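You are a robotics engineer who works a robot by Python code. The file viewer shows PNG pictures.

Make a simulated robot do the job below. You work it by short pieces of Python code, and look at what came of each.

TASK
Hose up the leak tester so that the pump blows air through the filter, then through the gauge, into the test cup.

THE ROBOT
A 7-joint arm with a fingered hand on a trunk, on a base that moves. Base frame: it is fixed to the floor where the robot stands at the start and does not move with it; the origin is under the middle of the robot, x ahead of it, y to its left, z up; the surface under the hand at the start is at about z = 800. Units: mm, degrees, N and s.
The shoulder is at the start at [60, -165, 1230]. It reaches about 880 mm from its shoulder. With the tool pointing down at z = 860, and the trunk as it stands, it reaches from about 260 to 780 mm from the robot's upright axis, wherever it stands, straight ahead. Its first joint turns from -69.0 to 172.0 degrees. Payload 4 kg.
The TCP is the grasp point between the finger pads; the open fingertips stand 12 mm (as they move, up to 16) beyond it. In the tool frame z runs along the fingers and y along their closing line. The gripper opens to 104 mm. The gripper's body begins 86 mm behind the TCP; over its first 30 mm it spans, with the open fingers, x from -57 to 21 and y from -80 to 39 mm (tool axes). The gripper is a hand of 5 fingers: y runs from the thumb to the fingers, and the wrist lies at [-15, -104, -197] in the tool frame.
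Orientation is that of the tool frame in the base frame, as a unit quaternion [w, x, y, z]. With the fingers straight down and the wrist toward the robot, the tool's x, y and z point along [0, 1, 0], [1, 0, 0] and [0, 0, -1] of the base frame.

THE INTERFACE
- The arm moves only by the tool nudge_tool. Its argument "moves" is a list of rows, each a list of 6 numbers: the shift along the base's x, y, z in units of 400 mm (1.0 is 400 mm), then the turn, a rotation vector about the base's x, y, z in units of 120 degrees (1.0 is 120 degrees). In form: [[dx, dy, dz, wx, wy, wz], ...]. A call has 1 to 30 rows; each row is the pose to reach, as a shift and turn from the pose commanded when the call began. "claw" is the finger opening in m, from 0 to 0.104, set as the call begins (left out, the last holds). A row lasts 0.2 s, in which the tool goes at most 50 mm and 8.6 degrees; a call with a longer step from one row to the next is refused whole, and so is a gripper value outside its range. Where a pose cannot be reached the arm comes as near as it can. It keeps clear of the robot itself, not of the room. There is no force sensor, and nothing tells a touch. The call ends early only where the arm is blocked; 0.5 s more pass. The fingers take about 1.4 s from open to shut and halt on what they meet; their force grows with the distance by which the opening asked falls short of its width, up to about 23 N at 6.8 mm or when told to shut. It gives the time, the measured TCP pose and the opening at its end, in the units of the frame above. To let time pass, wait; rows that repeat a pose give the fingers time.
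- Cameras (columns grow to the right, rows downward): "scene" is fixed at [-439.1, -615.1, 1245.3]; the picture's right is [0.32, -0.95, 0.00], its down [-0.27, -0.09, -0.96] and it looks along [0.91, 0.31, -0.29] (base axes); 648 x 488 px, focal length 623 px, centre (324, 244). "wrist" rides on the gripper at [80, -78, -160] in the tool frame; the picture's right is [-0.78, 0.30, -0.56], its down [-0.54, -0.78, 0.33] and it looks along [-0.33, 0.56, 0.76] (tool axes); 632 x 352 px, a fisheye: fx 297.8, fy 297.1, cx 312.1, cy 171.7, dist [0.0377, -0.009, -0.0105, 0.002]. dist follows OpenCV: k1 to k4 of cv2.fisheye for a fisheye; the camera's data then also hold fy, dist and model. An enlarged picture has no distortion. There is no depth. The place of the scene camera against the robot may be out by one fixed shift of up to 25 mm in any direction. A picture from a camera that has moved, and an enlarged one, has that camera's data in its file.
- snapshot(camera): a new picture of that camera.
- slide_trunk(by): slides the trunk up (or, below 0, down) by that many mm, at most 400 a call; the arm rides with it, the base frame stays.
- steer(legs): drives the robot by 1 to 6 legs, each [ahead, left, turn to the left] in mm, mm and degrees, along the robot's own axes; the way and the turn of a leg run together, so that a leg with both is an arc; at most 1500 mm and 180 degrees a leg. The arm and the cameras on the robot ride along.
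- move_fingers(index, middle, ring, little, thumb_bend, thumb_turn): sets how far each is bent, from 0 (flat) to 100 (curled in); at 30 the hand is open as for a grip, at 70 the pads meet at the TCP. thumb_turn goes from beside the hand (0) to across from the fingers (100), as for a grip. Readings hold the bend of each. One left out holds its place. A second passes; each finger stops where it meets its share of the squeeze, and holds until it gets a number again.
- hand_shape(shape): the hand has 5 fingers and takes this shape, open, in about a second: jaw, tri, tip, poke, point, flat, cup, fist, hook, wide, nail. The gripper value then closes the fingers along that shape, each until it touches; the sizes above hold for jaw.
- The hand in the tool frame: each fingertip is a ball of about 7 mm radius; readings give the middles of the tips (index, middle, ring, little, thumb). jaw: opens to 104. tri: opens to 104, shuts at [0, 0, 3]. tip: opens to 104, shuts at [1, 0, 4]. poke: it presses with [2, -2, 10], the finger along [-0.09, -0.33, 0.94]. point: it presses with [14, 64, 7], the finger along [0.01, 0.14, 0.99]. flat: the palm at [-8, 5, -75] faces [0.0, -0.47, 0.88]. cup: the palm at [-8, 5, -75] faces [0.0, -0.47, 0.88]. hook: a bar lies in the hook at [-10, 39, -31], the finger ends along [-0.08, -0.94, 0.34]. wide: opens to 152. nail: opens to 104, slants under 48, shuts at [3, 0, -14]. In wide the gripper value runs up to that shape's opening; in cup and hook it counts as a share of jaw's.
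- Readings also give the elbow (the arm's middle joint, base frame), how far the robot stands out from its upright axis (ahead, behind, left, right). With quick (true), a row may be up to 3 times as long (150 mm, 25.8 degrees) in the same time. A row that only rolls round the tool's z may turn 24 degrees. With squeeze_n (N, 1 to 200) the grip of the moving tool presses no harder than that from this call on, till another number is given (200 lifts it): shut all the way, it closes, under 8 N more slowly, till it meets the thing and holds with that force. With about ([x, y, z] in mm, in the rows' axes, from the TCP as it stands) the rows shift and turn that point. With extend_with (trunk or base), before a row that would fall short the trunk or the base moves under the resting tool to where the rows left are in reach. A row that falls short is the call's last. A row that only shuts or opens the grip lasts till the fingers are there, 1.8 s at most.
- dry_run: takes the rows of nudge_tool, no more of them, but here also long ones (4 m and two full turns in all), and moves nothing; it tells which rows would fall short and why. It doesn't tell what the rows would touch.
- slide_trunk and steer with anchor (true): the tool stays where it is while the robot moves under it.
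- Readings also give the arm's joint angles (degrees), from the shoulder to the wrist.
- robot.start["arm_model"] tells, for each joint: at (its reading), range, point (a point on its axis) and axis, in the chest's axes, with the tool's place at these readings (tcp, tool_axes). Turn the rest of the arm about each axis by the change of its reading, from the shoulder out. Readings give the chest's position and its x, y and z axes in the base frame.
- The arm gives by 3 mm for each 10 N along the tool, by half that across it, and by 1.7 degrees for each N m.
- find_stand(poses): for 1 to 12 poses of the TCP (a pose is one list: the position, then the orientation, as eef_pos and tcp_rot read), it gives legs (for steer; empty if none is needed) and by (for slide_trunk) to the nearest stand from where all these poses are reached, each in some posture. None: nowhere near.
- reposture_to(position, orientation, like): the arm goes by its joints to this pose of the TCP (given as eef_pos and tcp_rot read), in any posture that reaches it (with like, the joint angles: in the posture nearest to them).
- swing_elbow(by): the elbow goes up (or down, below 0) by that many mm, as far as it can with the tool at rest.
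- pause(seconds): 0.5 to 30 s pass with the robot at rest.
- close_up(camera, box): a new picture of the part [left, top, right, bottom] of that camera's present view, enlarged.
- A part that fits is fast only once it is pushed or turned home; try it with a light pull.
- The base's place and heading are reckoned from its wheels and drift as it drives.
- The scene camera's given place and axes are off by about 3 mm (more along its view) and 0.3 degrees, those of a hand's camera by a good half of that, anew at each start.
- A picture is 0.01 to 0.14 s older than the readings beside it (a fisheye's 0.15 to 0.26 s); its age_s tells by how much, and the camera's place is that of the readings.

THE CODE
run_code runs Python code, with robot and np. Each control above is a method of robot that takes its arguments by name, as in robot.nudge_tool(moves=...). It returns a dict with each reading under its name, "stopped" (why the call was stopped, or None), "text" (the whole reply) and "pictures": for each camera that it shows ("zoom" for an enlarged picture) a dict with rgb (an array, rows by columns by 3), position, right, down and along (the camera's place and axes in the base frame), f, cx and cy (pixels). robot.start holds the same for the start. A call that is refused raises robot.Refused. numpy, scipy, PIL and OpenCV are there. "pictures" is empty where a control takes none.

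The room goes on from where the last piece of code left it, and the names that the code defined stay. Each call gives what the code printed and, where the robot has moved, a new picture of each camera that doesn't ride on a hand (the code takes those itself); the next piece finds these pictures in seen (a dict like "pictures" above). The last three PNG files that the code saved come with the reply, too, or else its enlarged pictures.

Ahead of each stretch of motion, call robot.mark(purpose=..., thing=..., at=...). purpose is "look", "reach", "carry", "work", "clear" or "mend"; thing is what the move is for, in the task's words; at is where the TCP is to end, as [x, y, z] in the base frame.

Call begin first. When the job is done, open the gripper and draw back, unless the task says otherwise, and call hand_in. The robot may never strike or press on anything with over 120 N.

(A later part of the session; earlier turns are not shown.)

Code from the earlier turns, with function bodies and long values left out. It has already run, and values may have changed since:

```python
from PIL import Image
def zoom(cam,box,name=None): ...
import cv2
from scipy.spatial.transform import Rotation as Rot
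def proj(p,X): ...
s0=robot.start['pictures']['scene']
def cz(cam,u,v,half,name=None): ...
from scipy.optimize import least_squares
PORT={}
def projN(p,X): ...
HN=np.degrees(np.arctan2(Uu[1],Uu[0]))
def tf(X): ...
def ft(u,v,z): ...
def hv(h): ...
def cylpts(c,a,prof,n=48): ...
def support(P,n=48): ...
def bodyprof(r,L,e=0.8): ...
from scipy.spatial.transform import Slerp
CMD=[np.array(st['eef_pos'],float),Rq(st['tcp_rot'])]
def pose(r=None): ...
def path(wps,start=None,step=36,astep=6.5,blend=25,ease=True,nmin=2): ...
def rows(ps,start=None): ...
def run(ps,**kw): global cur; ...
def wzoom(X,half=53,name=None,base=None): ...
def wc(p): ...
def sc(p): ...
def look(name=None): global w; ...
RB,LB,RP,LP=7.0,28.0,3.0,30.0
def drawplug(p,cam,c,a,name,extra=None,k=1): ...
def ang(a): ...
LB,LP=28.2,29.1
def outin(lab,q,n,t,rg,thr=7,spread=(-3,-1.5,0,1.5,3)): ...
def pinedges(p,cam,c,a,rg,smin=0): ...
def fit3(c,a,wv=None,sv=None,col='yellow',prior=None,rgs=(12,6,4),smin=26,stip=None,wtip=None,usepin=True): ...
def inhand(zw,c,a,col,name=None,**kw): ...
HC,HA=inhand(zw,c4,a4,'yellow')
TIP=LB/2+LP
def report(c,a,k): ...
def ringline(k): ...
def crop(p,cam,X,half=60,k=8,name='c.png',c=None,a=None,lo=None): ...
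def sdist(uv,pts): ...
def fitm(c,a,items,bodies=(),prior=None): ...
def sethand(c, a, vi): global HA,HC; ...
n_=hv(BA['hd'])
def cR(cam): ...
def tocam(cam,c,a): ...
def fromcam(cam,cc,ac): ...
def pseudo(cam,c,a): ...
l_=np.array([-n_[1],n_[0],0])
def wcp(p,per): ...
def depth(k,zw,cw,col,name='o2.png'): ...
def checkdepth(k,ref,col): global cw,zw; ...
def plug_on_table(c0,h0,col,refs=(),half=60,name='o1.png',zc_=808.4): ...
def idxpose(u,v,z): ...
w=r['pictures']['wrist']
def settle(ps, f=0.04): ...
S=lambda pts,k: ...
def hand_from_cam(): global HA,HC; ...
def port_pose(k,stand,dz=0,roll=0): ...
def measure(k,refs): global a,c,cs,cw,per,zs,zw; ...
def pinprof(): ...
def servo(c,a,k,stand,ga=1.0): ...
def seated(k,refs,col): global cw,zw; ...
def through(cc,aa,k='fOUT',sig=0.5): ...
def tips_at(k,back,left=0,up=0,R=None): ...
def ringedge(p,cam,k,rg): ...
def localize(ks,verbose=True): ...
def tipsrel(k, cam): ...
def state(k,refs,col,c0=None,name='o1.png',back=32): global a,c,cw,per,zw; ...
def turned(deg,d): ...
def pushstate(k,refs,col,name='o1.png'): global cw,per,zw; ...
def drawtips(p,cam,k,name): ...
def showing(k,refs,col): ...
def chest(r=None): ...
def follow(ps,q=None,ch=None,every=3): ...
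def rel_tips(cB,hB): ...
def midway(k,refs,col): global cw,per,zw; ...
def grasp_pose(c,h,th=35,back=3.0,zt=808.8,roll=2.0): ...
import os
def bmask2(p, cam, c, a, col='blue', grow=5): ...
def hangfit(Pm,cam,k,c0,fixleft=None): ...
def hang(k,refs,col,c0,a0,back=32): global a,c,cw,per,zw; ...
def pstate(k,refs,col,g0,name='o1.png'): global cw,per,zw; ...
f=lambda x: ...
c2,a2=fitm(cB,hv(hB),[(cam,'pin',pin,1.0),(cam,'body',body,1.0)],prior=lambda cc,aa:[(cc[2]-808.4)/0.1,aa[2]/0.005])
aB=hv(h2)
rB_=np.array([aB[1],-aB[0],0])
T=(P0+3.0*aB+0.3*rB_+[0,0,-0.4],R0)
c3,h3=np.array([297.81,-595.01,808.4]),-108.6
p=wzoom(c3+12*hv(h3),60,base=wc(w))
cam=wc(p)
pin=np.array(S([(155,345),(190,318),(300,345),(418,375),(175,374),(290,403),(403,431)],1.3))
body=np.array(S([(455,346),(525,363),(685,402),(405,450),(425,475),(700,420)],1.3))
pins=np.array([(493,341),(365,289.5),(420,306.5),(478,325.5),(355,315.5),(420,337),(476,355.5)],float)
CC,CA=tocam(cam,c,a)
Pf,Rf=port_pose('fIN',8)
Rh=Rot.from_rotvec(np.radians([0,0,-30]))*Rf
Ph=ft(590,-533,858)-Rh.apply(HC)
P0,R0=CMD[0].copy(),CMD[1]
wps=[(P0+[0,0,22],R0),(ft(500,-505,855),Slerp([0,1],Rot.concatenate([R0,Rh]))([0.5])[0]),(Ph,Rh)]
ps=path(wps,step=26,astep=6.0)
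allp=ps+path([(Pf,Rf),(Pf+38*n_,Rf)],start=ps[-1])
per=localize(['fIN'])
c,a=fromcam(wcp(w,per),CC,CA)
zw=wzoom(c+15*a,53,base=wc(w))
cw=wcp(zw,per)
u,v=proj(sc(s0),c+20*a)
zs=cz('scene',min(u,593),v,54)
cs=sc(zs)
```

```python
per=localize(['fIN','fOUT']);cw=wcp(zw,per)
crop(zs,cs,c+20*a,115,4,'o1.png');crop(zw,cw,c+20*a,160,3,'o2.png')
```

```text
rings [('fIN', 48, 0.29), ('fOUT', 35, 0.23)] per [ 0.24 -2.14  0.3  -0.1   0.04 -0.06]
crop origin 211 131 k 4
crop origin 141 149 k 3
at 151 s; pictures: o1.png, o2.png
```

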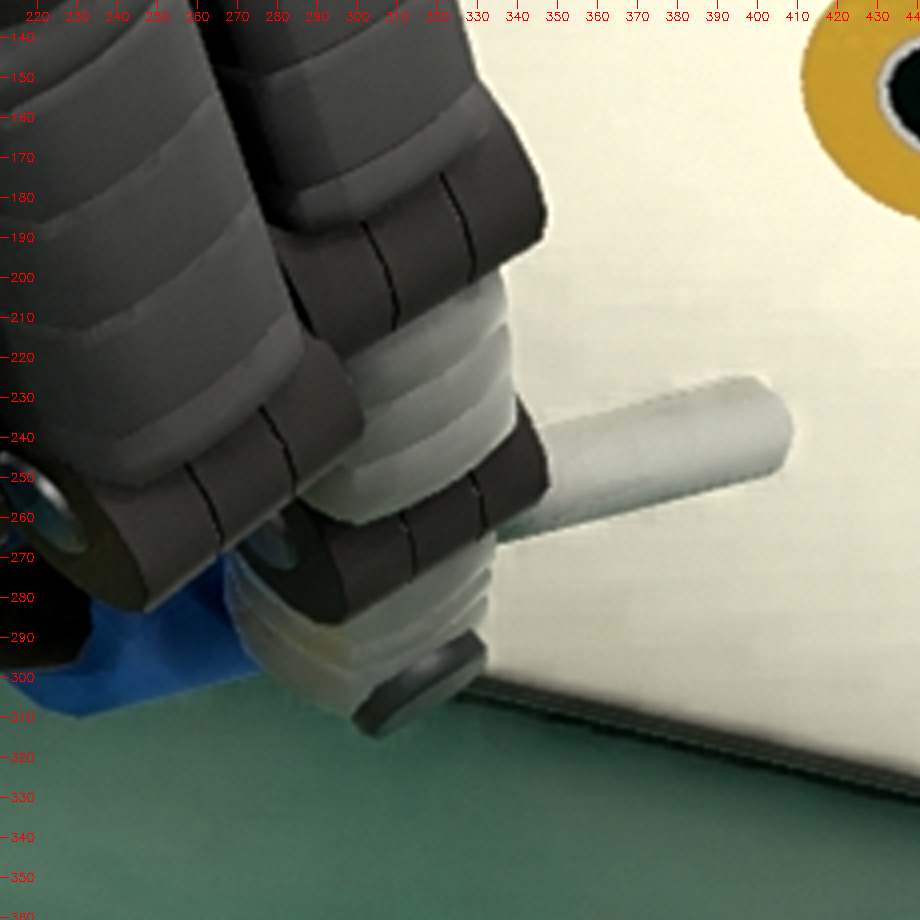

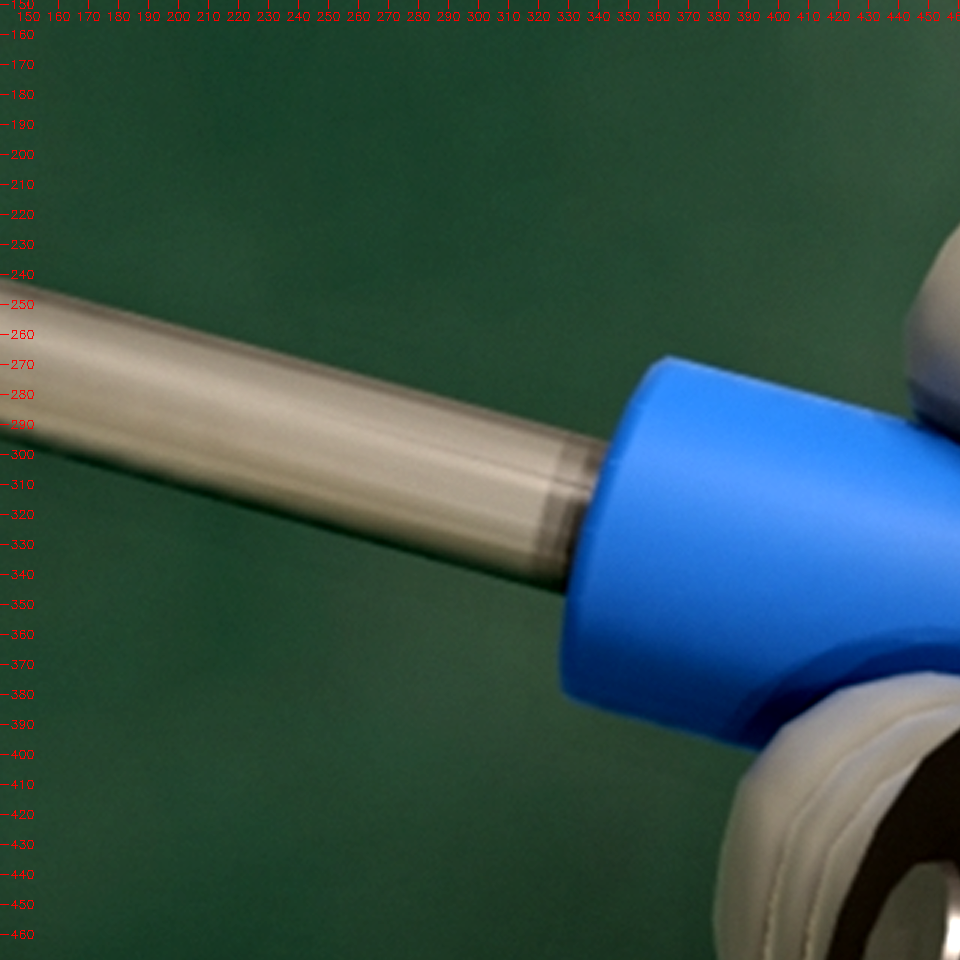

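```python
def C2(pts,x0,y0,k): return np.array([(x0+(x-(k-1)/2)/k,y0+(y-(k-1)/2)/k) for x,y in pts])
sp_=C2([(794,428),(550,425),(640,400),(735,376),(505,542),(640,508),(765,476)],211,131,4)
sb_=C2([(90,716),(170,697),(250,677),(35,708)],211,131,4)
wp_=np.r_[C2([(10,278),(300,359),(600,439),(10,444),(300,524),(560,594)],141,149,3),S([(165,403)],1.5)]
wb_=np.r_[C2([(690,360),(800,389),(905,418),(560,660),(590,705),(750,748),(625,415)],141,149,3),S([(860,483)],1.5)]
c1,a1=fitm(c,a,[(cs,'pin',sp_,1.0),(cs,'body',sb_,1.0),(cw,'pin',wp_,1.0),(cw,'body',wb_,1.5)])
report(c1,a1,'fIN');drawplug(zw,cw,c1,a1,'o1.png',k=1.3);drawplug(zs,cs,c1,a1,'o2.png',k=1.3)
CC,CA=tocam(cw,c1,a1);hand_from_cam()
```

```text
res [ 1.9 -0.8 -0.2  0.  -0.1  0.1  0.3]
   res [-0.8 -0.6 -0.4  1.1]
   res [1.2 0.  0.1 0.5 0.8 0.5 2.2]
   res [ 0.1  0.1 -0.2 -1.4 -0.1 -0.4 -2.6  0.3]
tip rel port (in,left,up) [-68.94  -3.46   4.6 ] body [-105.92   18.87    4.27] yaw,pitch [-31.13   0.44]
in hand [-0.   -0.07  6.96] [ 0.83 -0.03  0.56]
at 151 s; pictures: o1.png, o2.png
```

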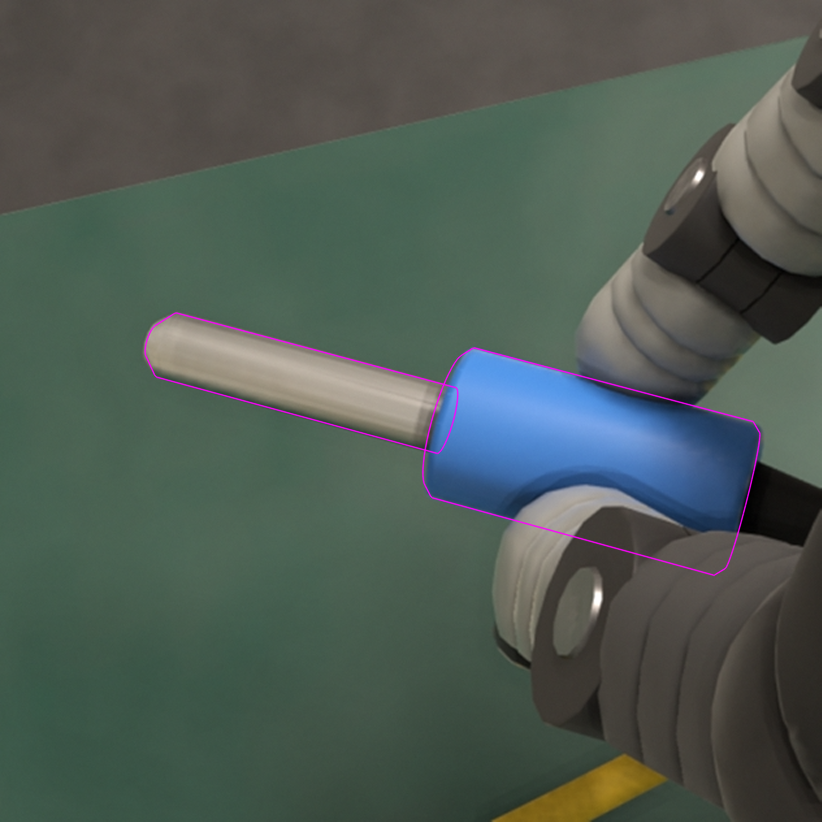

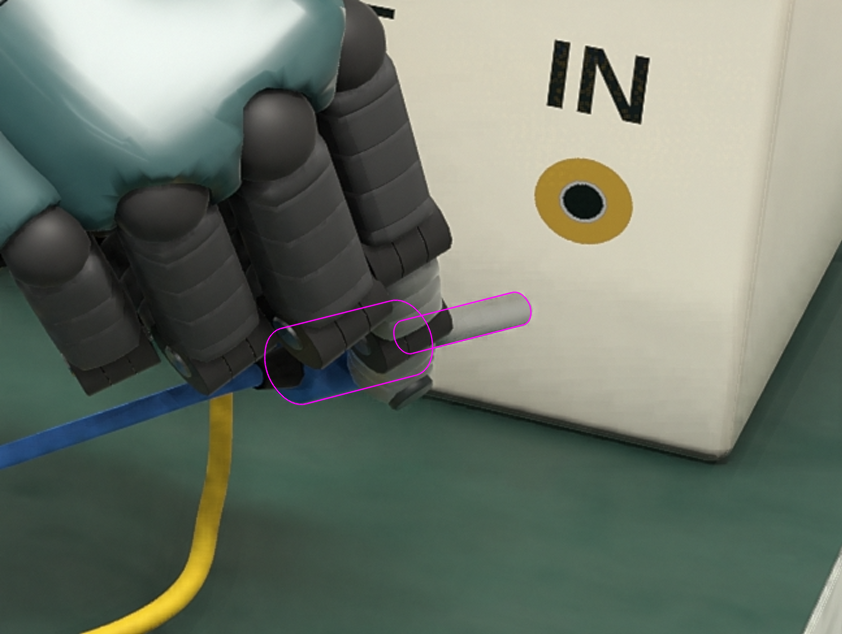

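```python
c,a=c1,a1
Pe=(c+TIP*a)-pose()[1].apply(HC+TIP*HA);eP=Pe-CMD[0];print('true minus commanded',tf(eP))
Pf,Rf=port_pose('fIN',4.5);Pf=Pf-ft(-1.3,0.3,0)
ps=path([(Pf-12*n_,Rf),(Pf,Rf)],step=18,astep=5.5,blend=10);print(len(ps))
run(ps)
cur=robot.pause(seconds=0.5)
measure('fIN',['fIN','fOUT'])
```

```text
true minus commanded [-1.46  0.22 -0.84]
9
t 152.7 stopped None | uvz [ 641.5  -551.45  856.1 ] err [-3.15  0.76 -1.19] rot err [ 0.28  0.07 -0.04] gap 5.0
  q [18.3, 27.4, 40.8, 72.5, -14.0, -60.1, 76.6] elbow [ 247.52 -278.29  954.1 ] tips [1.4, 9.4, 5.2] [0.6, -12.8, 2.5] trunk [-725.0, 185.0] base [-1.8, 0.3, -0.1]
rings [('fIN', 48, 0.26), ('fOUT', 35, 0.13)] per [-1.03 -0.22  0.84 -0.    0.1  -0.09]
tip rel port (in,left,up) [-6.99  0.25 -1.07] body [-50.19   0.41  -0.8 ] yaw,pitch [-0.2  -0.37]
at 153 s; pictures: scene, w.png, o1.png, o2.png
```

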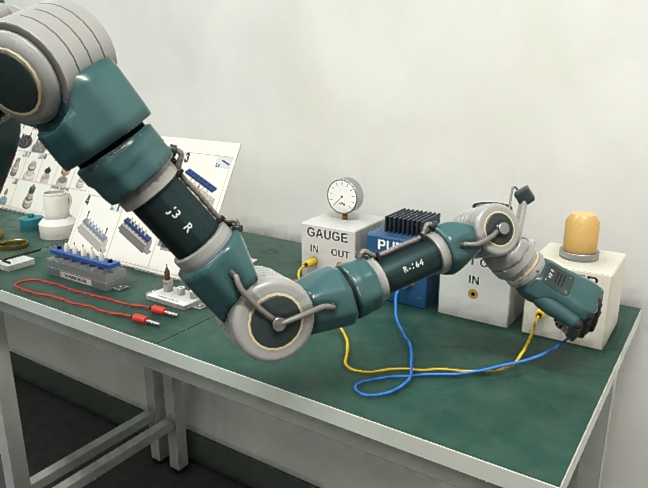

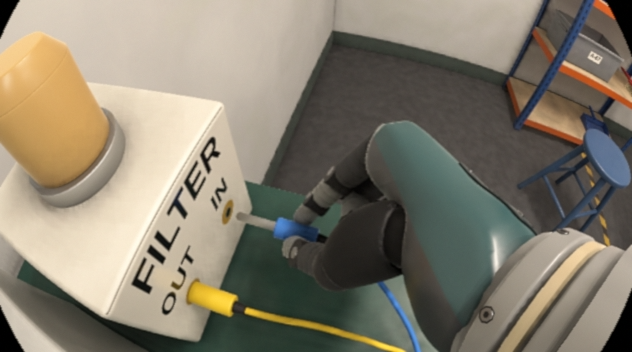

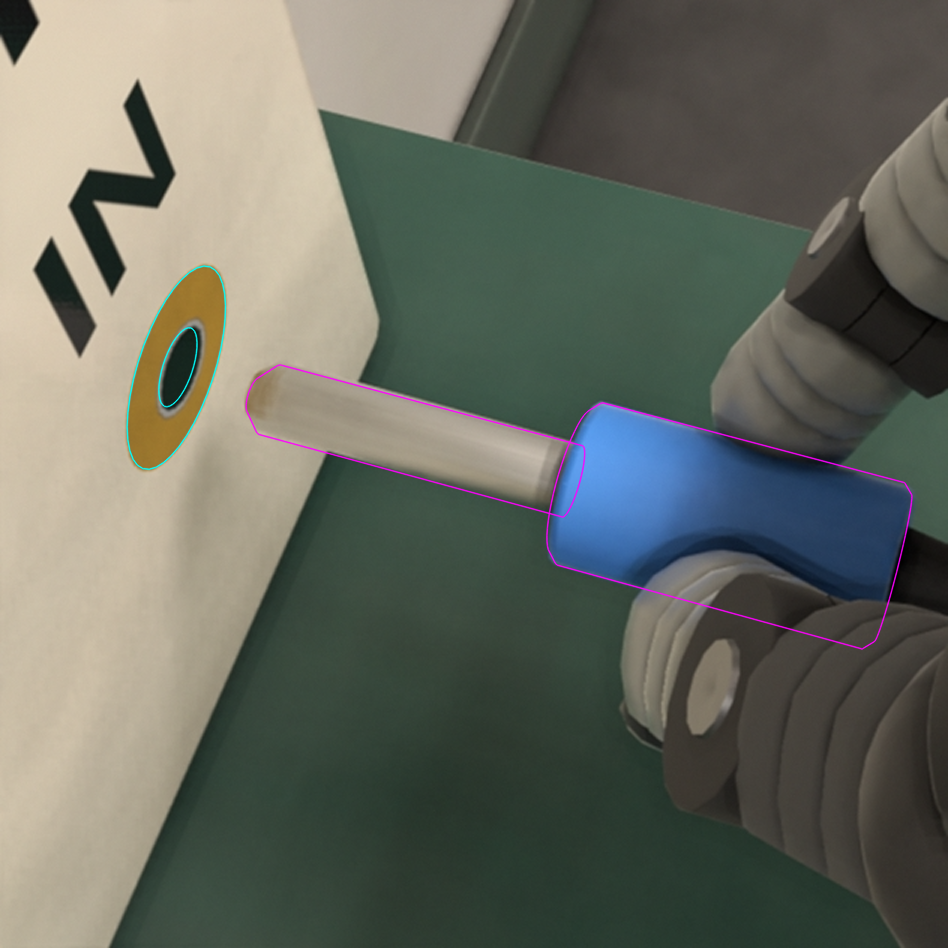

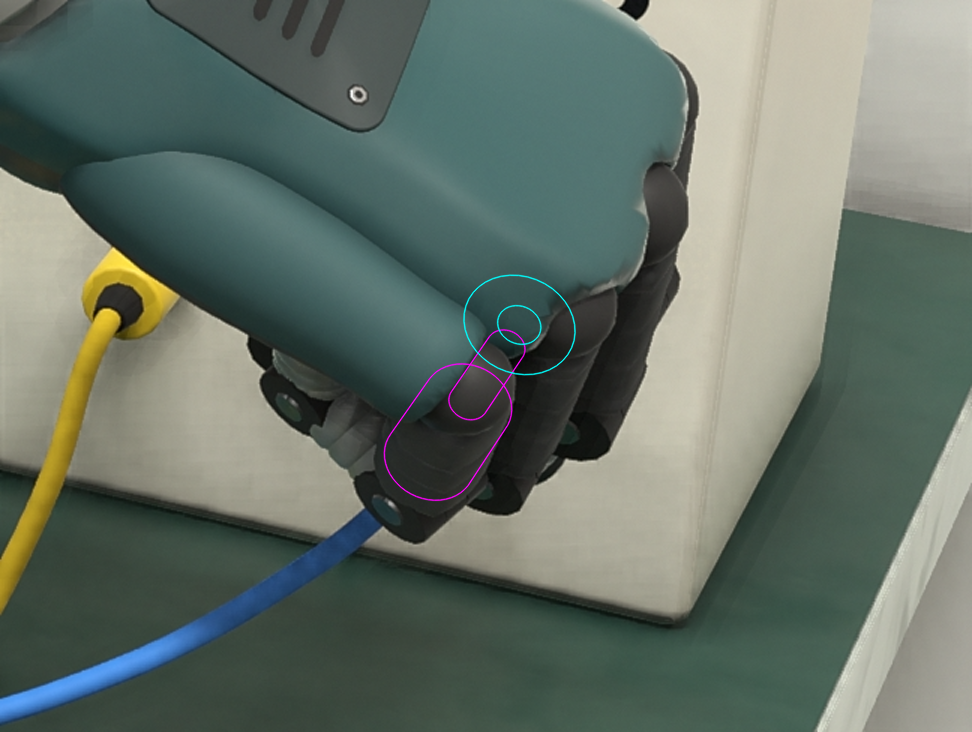

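```python
P0,R0=CMD[0].copy(),CMD[1]
off=-0.35*l_+np.array([0,0,1.2])
run([(P0+d*n_+off*f,R0) for d,f in((1.5,0.7),(4.5,1),(7.5,1),(9.5,1),(10,1))])
cur=robot.pause(seconds=0.5)
measure('fIN',['fIN','fOUT']);os.remove('w.png');os.remove('o2.png')
```

```text
t 154.5 stopped None | uvz [ 653.57 -552.01  858.2 ] err [-1.09  0.56 -0.29] rot err [ 0.18  0.09 -0.07] gap 5.0
  q [20.6, 28.2, 39.8, 69.5, -15.0, -59.3, 77.2] elbow [ 261.   -279.09  960.5 ] tips [1.4, 9.4, 5.2] [0.6, -12.8, 2.5] trunk [-725.0, 185.0] base [-1.8, 0.3, -0.1]
rings [('fIN', 43, 0.25), ('fOUT', 34, 0.21)] per [ 0.99 -0.67  0.56  0.   -0.01 -0.08]
tip rel port (in,left,up) [ 5.66 -0.36  0.74] body [-37.54  -0.18   0.9 ] yaw,pitch [-0.24 -0.21]
at 155 s; pictures: scene, o1.png
```

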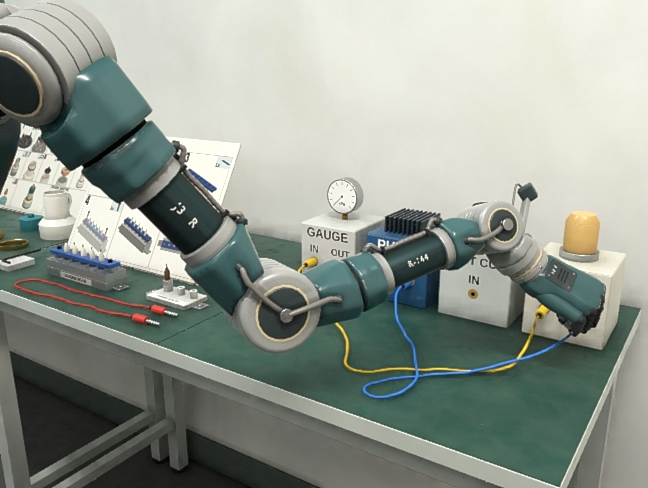

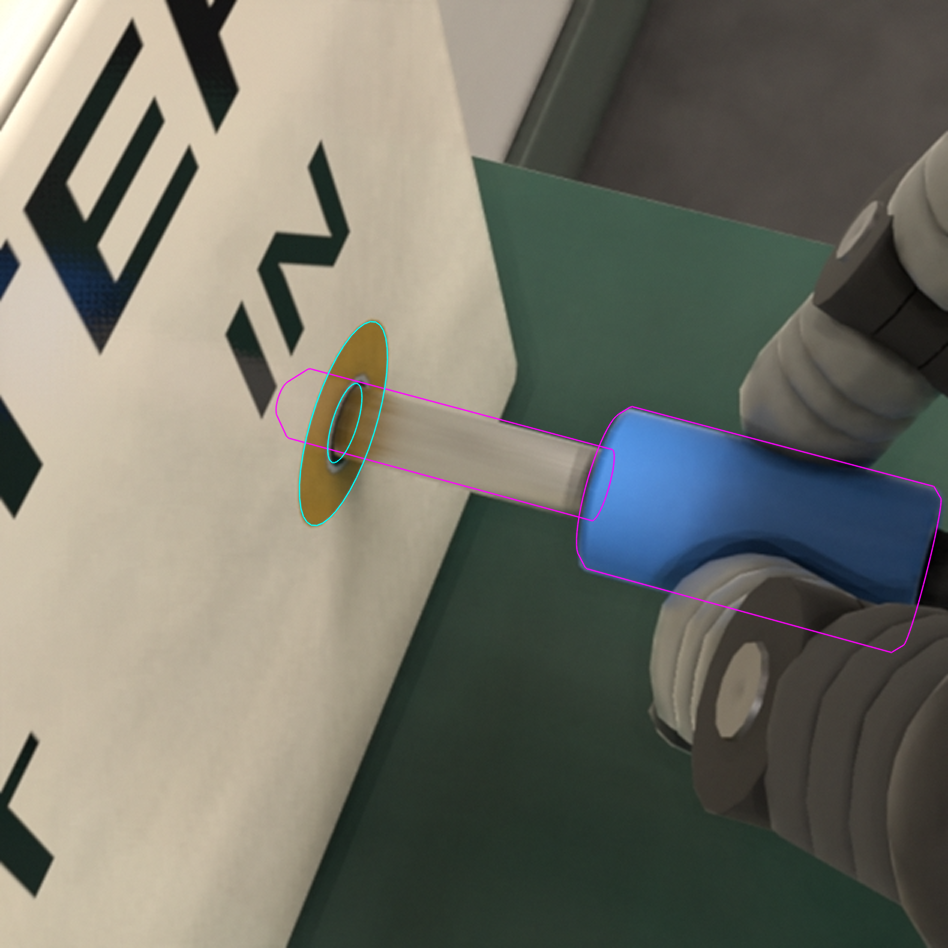

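```python
P0,R0=CMD[0].copy(),CMD[1]
run([(P0+d*n_,R0) for d in(2.0,4.2,5.0)])
cur=robot.pause(seconds=0.5)
measure('fIN',['fIN','fOUT']);tipsrel('fIN',cw);os.remove('w.png');os.remove('o2.png')
```

```text
t 155.9 stopped None | uvz [ 657.69 -553.07  859.1 ] err [-1.96 -0.49  0.61] rot err [ 0.18  0.09 -0.07] gap 5.0
  q [21.6, 28.5, 39.4, 68.3, -15.3, -59.0, 77.3] elbow [ 265.28 -280.73  962.4 ] tips [1.4, 9.4, 5.2] [-1.2, -12.7, 3.1] trunk [-725.0, 185.0] base [-1.8, 0.3, -0.1]
rings [('fIN', 43, 0.23), ('fOUT', 34, 0.23)] per [ 0.99 -0.41  1.63 -0.02 -0.02 -0.07]
tip rel port (in,left,up) [10.18 -0.95  1.37] body [-33.02  -0.77   1.6 ] yaw,pitch [-0.24 -0.3 ]
tips (in,left,up) [-32.8  -10.1    3.81] [-35.3   12.11   4.14]
at 156 s; pictures: scene, o1.png
```

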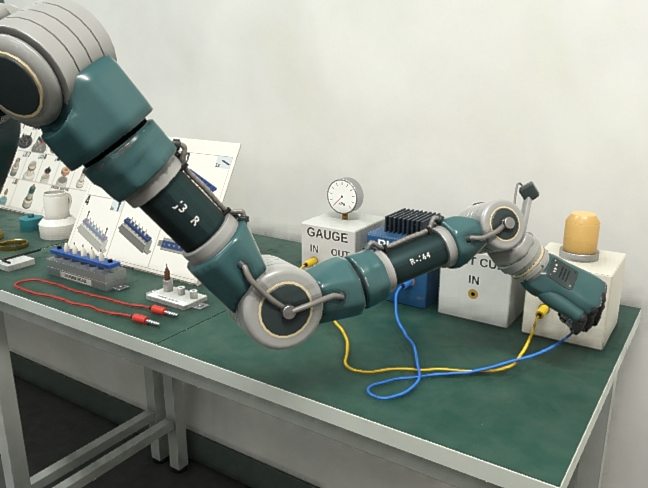

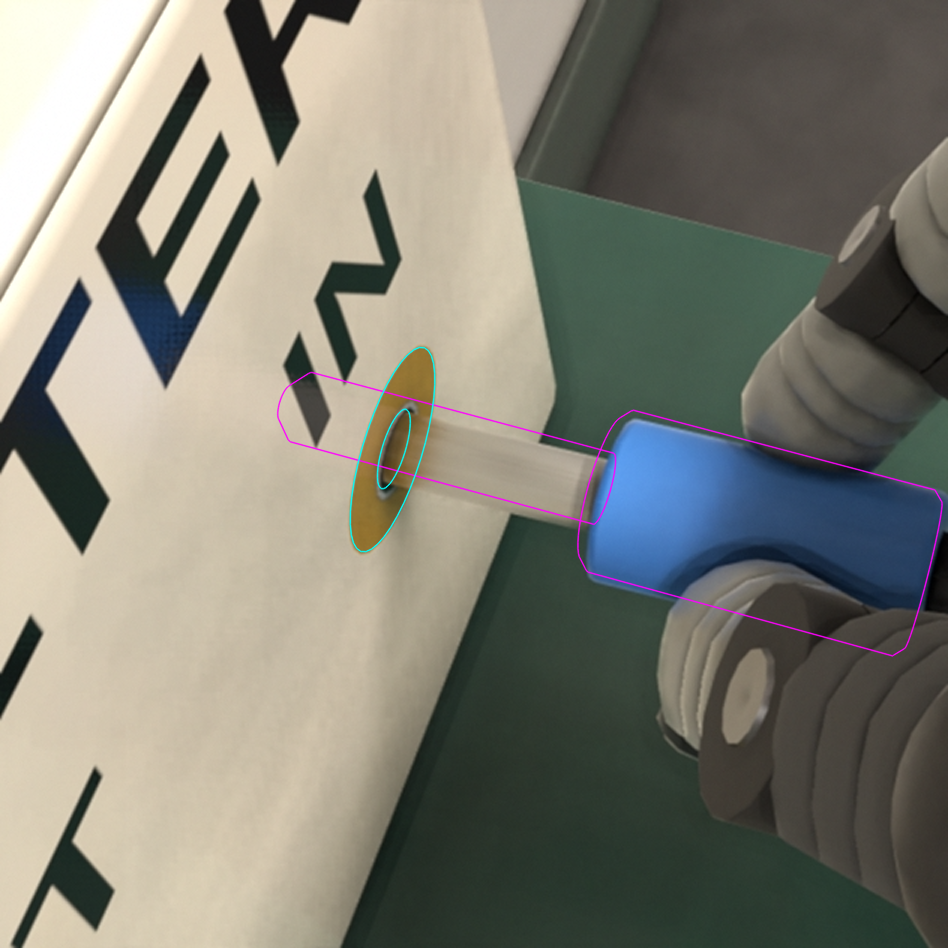

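```python
P0,R0=CMD[0].copy(),CMD[1]
T=tips_at('fIN',56,0.5,-4.0)
robot.mark(purpose='reach',thing='rear of the blue hose plug at filter IN',at=[float(x) for x in T[0]])
run([(P0,R0),(P0-0.5*n_,R0)]+path([T],start=(P0-0.5*n_,R0),step=8),claw=0.027,squeeze_n=200)
cur=robot.pause(seconds=0.5)
c0=PORT['fIN']-33.8*n_+[0,0,-2.5]
hang('fIN',['fIN','fOUT'],'blue',c0,n_)
```

```text
t 159.1 stopped None | uvz [ 635.35 -553.22  849.4 ] err [-2.73 -0.16 -0.81] rot err [-0.29  0.29 -0.18] gap 26.4
  q [16.4, 27.1, 41.9, 73.2, -11.9, -57.9, 74.9] elbow [ 240.19 -276.86  949.7 ] tips [-0.4, 21.0, 3.7] [0.4, -21.7, 2.7] trunk [-725.0, 185.0] base [-1.8, 0.3, -0.1]
rings [('fIN', 43, 0.26), ('fOUT', 35, 0.12)] per [ 0.93 -0.7   0.67 -0.05 -0.02  0.03]
tips (in,left,up) [-57.27 -22.32  -4.13] [-57.1   20.39  -3.07]
[33.9  0.3 -1.3] cost 6.1
tip rel port (in,left,up) [ 9.24 -0.04  0.18] body [-33.94   0.26  -1.28] yaw,pitch [-0.39  1.94]
at 160 s; pictures: scene, o1.png
```

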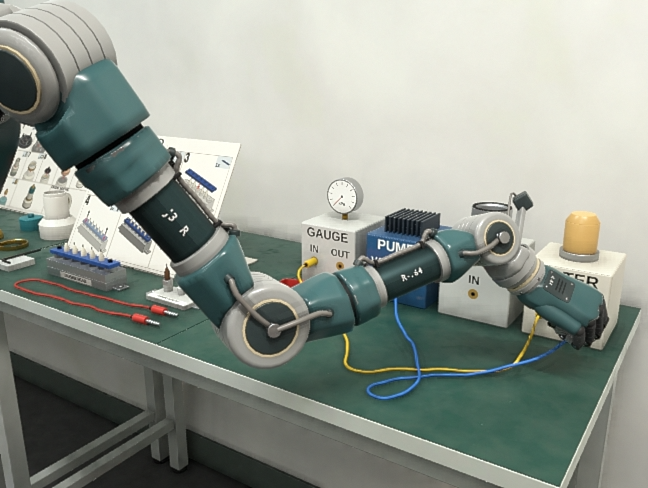

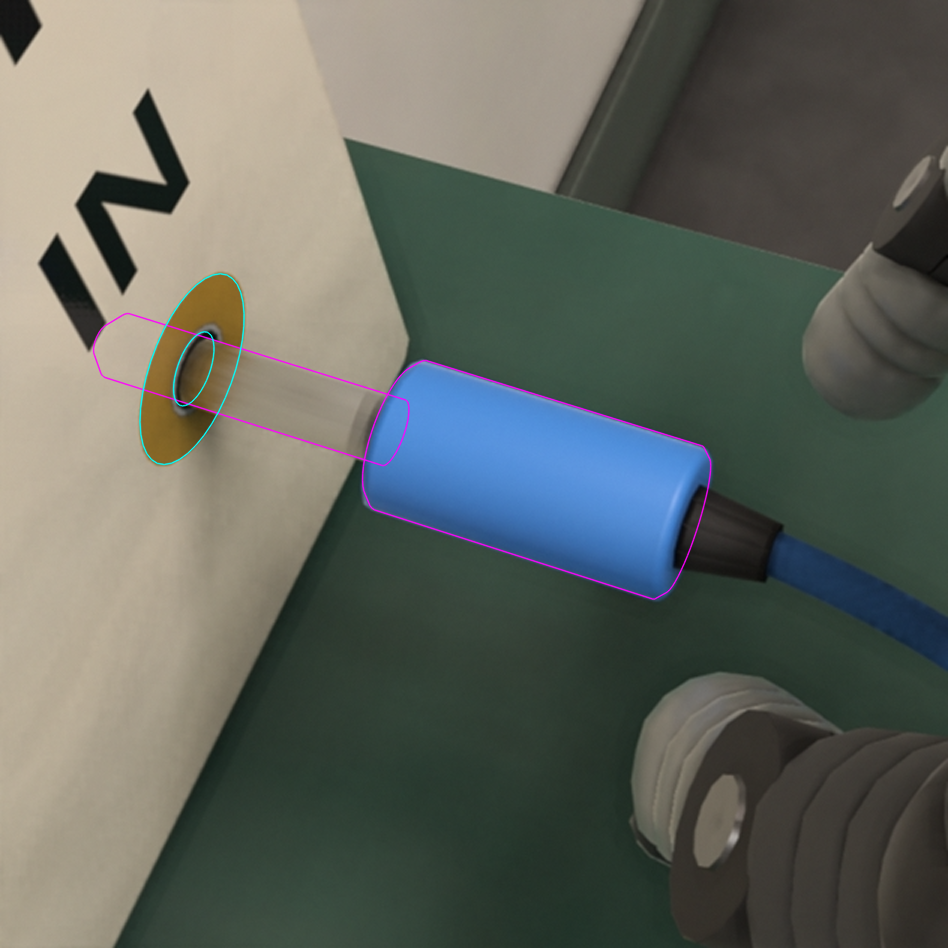

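```python
P0,R0=CMD[0].copy(),CMD[1]
T=(P0+2.0*n_+1.2*l_+[0,0,0.5],R0)
run([T]*4,claw=0.0,squeeze_n=9)
cur=robot.pause(seconds=0.5)
hang('fIN',['fIN','fOUT'],'blue',c,a)
```

```text
t 161.6 stopped None | uvz [ 637.78 -551.11  850.4 ] err [-2.3   0.75 -0.31] rot err [-0.24  0.39 -0.29] gap 0.2
  q [16.8, 27.0, 41.6, 73.0, -12.4, -58.1, 75.1] elbow [ 239.77 -278.01  950.9 ] tips [1.0, 5.8, 4.6] [0.7, -9.0, 3.7] trunk [-725.0, 185.0] base [-1.8, 0.3, -0.1]
rings [('fIN', 43, 0.24), ('fOUT', 35, 0.13)] per [-0.34 -0.31  1.26 -0.05  0.04 -0.01]
tips (in,left,up) [-52.38  -6.09  -3.43] [-54.75   9.53  -2.9 ]
[32.9 -0.6 -3.9] cost 9.0
tip rel port (in,left,up) [10.04  0.09  0.64] body [-32.91  -0.58  -3.93] yaw,pitch [0.9  6.08]
at 162 s; pictures: scene, o1.png
```

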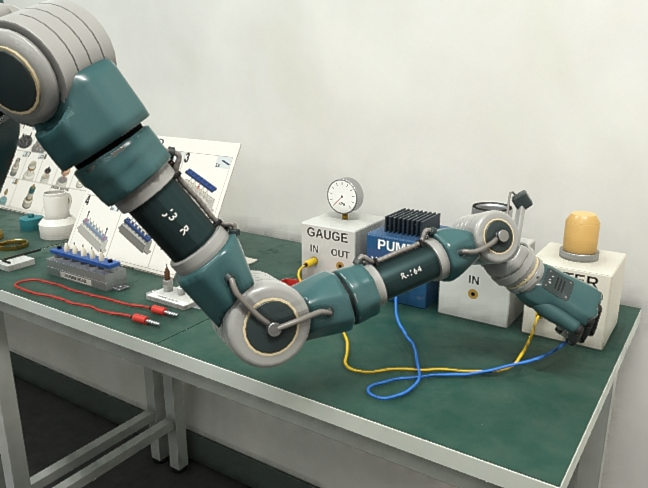

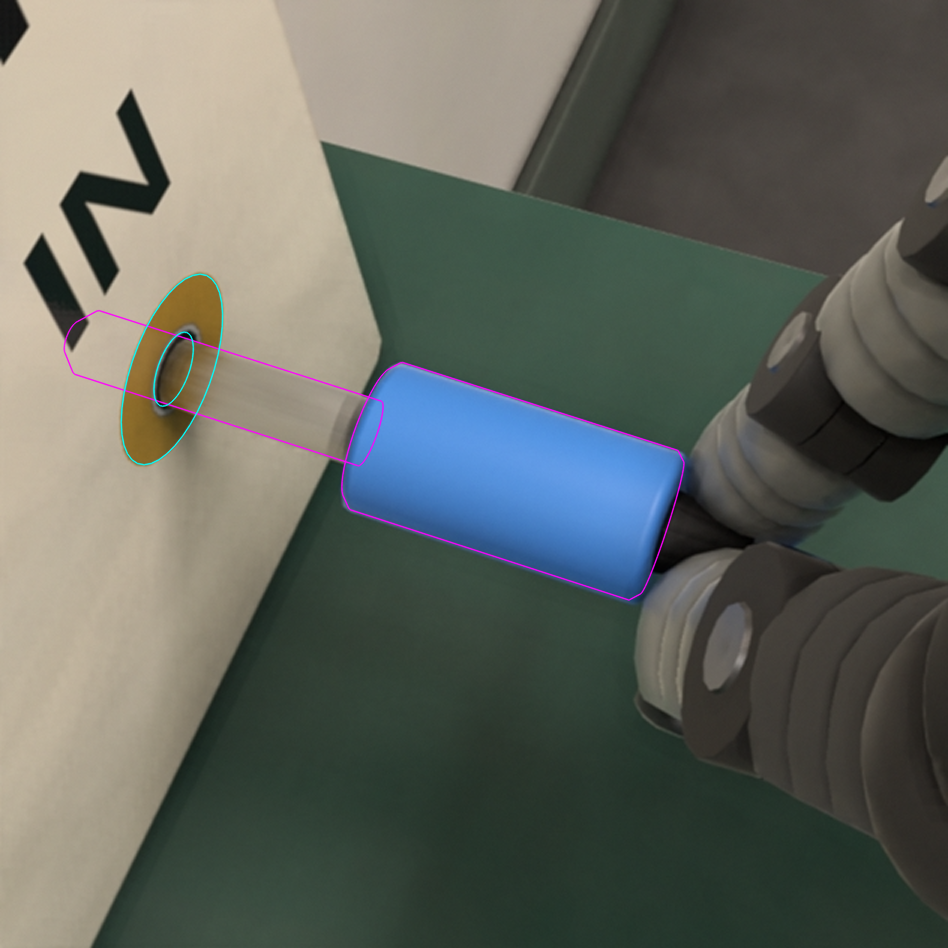

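```python
P0,R0=CMD[0].copy(),CMD[1]
robot.mark(purpose='work',thing='push the blue hose plug home in filter IN',at=[float(x) for x in P0+22*n_+[0,0,4]])
run([(P0+d*n_+y*l_+[0,0,z],R0) for d,y,z in((0.3,-0.4,2.0),(1.5,-0.8,3.8),(4,-0.9,4.5),(7,-0.9,4.8),(10,-0.9,4.9),(11,-0.9,4.9))])
cur=robot.pause(seconds=0.5)
g=pstate('fIN',['fIN','fOUT'],'blue',12)
```

```text
t 163.5 stopped None | uvz [ 646.33 -551.69  853.1 ] err [-4.75  1.08 -2.51] rot err [ 0.06  0.46 -0.45] gap 0.2
  q [18.9, 27.8, 40.7, 70.7, -13.1, -58.1, 75.3] elbow [ 252.07 -279.03  954.8 ] tips [1.4, 6.8, 4.1] [-1.7, -8.9, 4.0] trunk [-725.0, 185.0] base [-1.9, 0.3, -0.1]
tips (in,left,up) [-44.1   -7.12   0.61] [-46.59   8.59  -1.1 ]
pin showing 11.37
at 164 s; pictures: scene, o1.png
```

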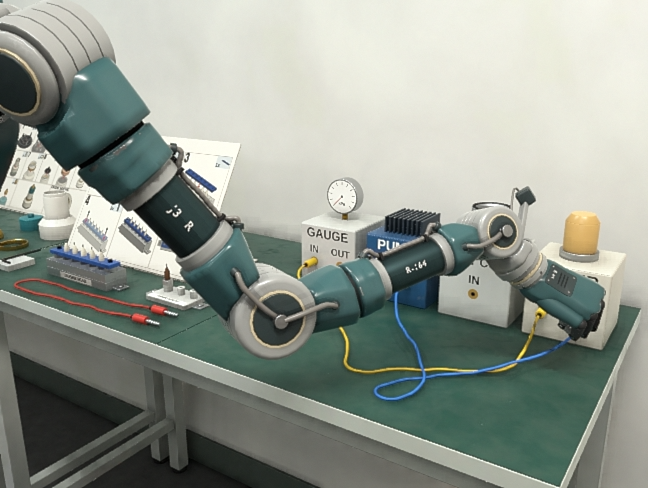

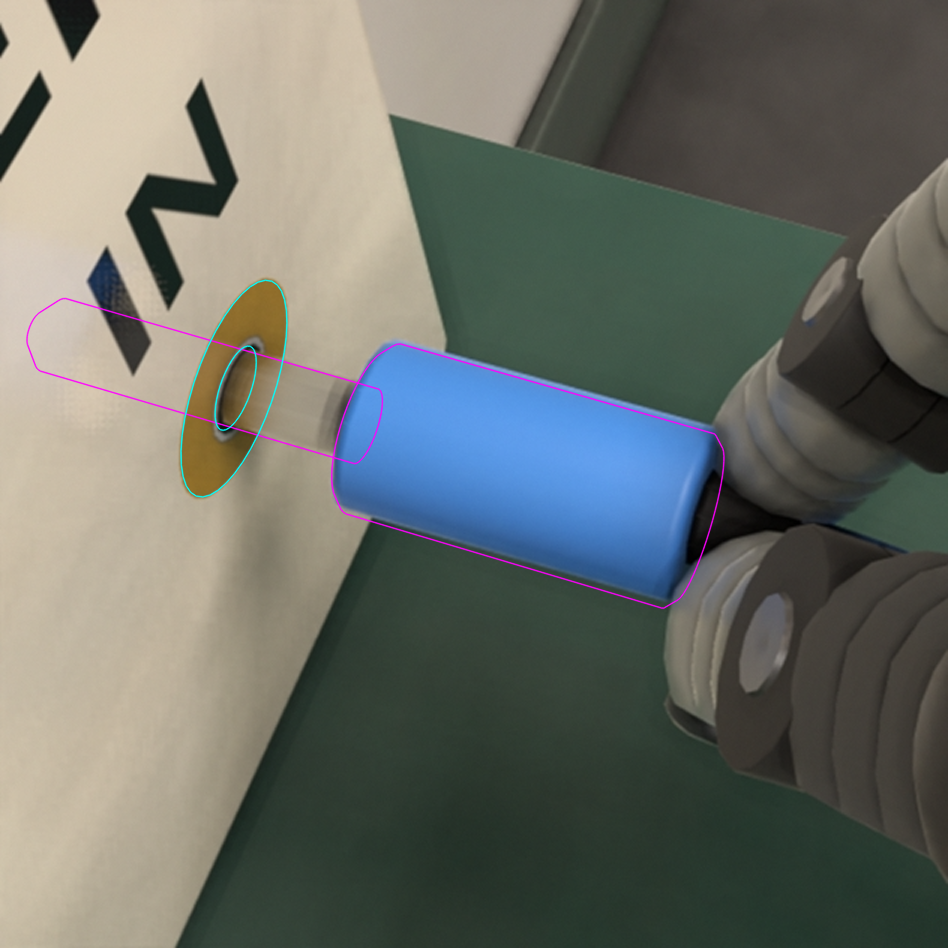

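```python
P0,R0=CMD[0].copy(),CMD[1]
run([(P0+d*n_+y*l_+[0,0,z],R0) for d,y,z in((2,0.2,0),(5.5,0.4,0),(9,0.5,0),(12.5,0.6,0.3),(15.5,0.7,0.8),(17,0.8,1.3))])
cur=robot.pause(seconds=0.5)
g=pstate('fIN',['fIN','fOUT'],'blue',1.5)
```

```text
t 165.4 stopped None | uvz [ 660.95 -552.49  854.1 ] err [-7.13 -0.51 -2.81] rot err [ 0.33  0.54 -0.49] gap 0.2
  q [21.8, 28.7, 39.5, 67.0, -14.1, -57.2, 75.8] elbow [ 266.4  -278.76  961.3 ] tips [1.4, 6.8, 4.1] [-3.4, -9.6, 4.0] trunk [-725.0, 185.0] base [-1.8, 0.3, -0.1]
tips (in,left,up) [-30.47  -6.96   1.77] [-34.33   9.48  -0.81]
pin showing 0.19
at 166 s; pictures: scene, o1.png
```

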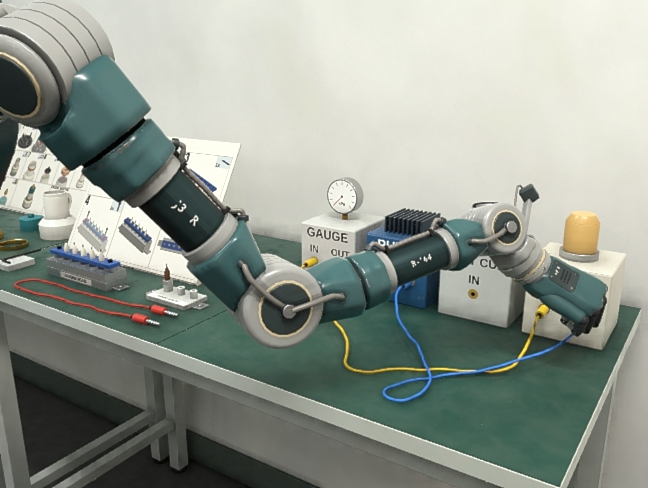

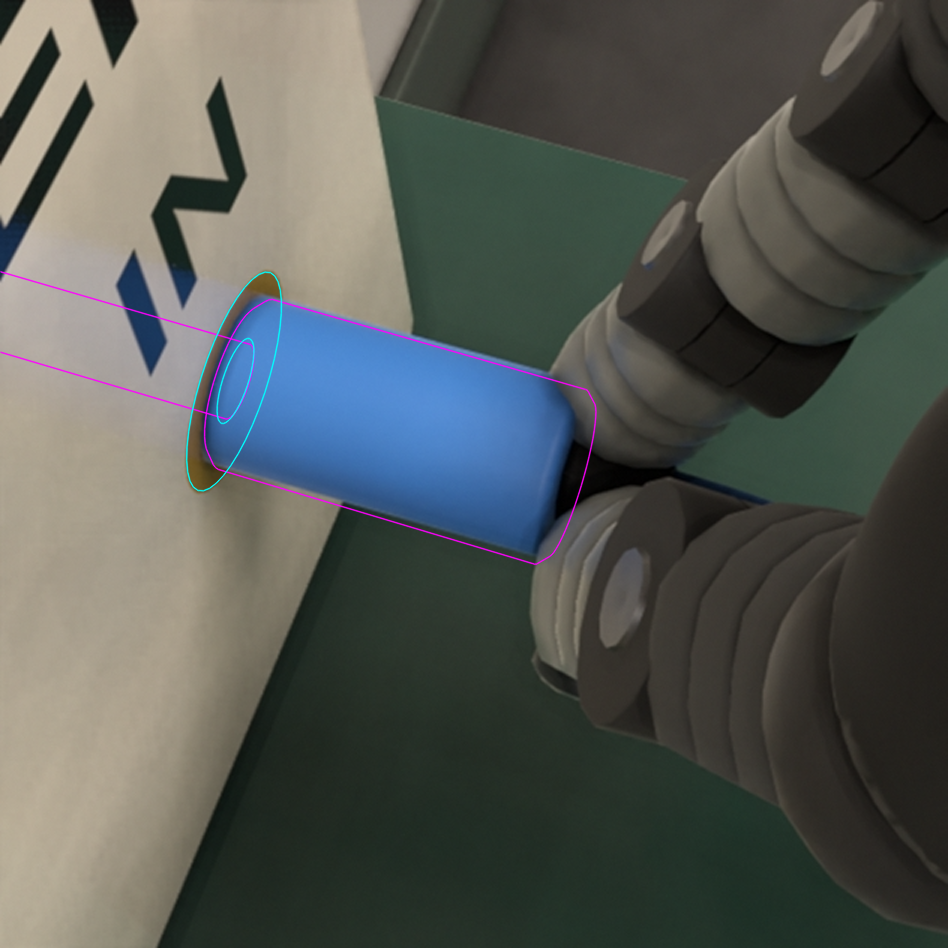

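```python
def scenefit(c0,h0,col,name=None):
    u,v=proj(sc(s0),c0);zs=cz('scene',u+4,v,54);cs=sc(zs)
    Pm=bmask2(zs,cs,c0,hv(h0),col,grow=8)
    m=np.zeros(zs['rgb'].shape[:2],np.uint8);m[Pm[:,1].astype(int),Pm[:,0].astype(int)]=1
    r_px=7*cs['f']/((c0-cs['position'])@cs['along']);k=int(r_px*1.1)|1
    mo=cv2.morphologyEx(m,cv2.MORPH_OPEN,cv2.getStructuringElement(cv2.MORPH_ELLIPSE,(k,k)))
    m=cv2.dilate(mo,np.ones((k//3|1,k//3|1),np.uint8))&m;ys,xs=np.nonzero(m);Sb=support(np.stack([xs,ys],1).astype(float))+0.3
    f=lambda x:support(projN(cs,cylpts(np.array([x[0],x[1],808.4]),hv(x[2]),bodyprof(RB,LB))))-Sb
    s=least_squares(f,[c0[0],c0[1],h0],loss='soft_l1',diff_step=1e-5);s=least_squares(f,s.x,loss='cauchy',f_scale=1.5,diff_step=1e-5)
    c=np.array([s.x[0],s.x[1],808.4]);h=s.x[2];print(c,tf(c),h,h-HN,np.median(np.abs(s.fun)))
    if name: drawplug(zs,cs,c,hv(h),name,k=1.5)
    return c,h
rA,hA=scenefit(np.array([390,-7,808.4]),-100,'red','o1.png')
rB2,hB2=scenefit(np.array([433,-16,808.4]),-100,'red','o2.png')
z=zoom('scene',[0,150,340,406]);Image.fromarray(z['rgb']).resize((1100,828),Image.LANCZOS).save('o3.png')
```

```text
[390.73  -5.01 808.4 ] [378.4   97.49 808.4 ] -104.87614998067107 -89.69445287567572 1.28652686634328
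[434.64 -13.05 808.4 ] [422.89 101.23 808.4 ] -106.0589498461857 -90.87725274119035 1.7381606371131397
at 166 s; pictures: o1.png, o2.png, o3.png
```

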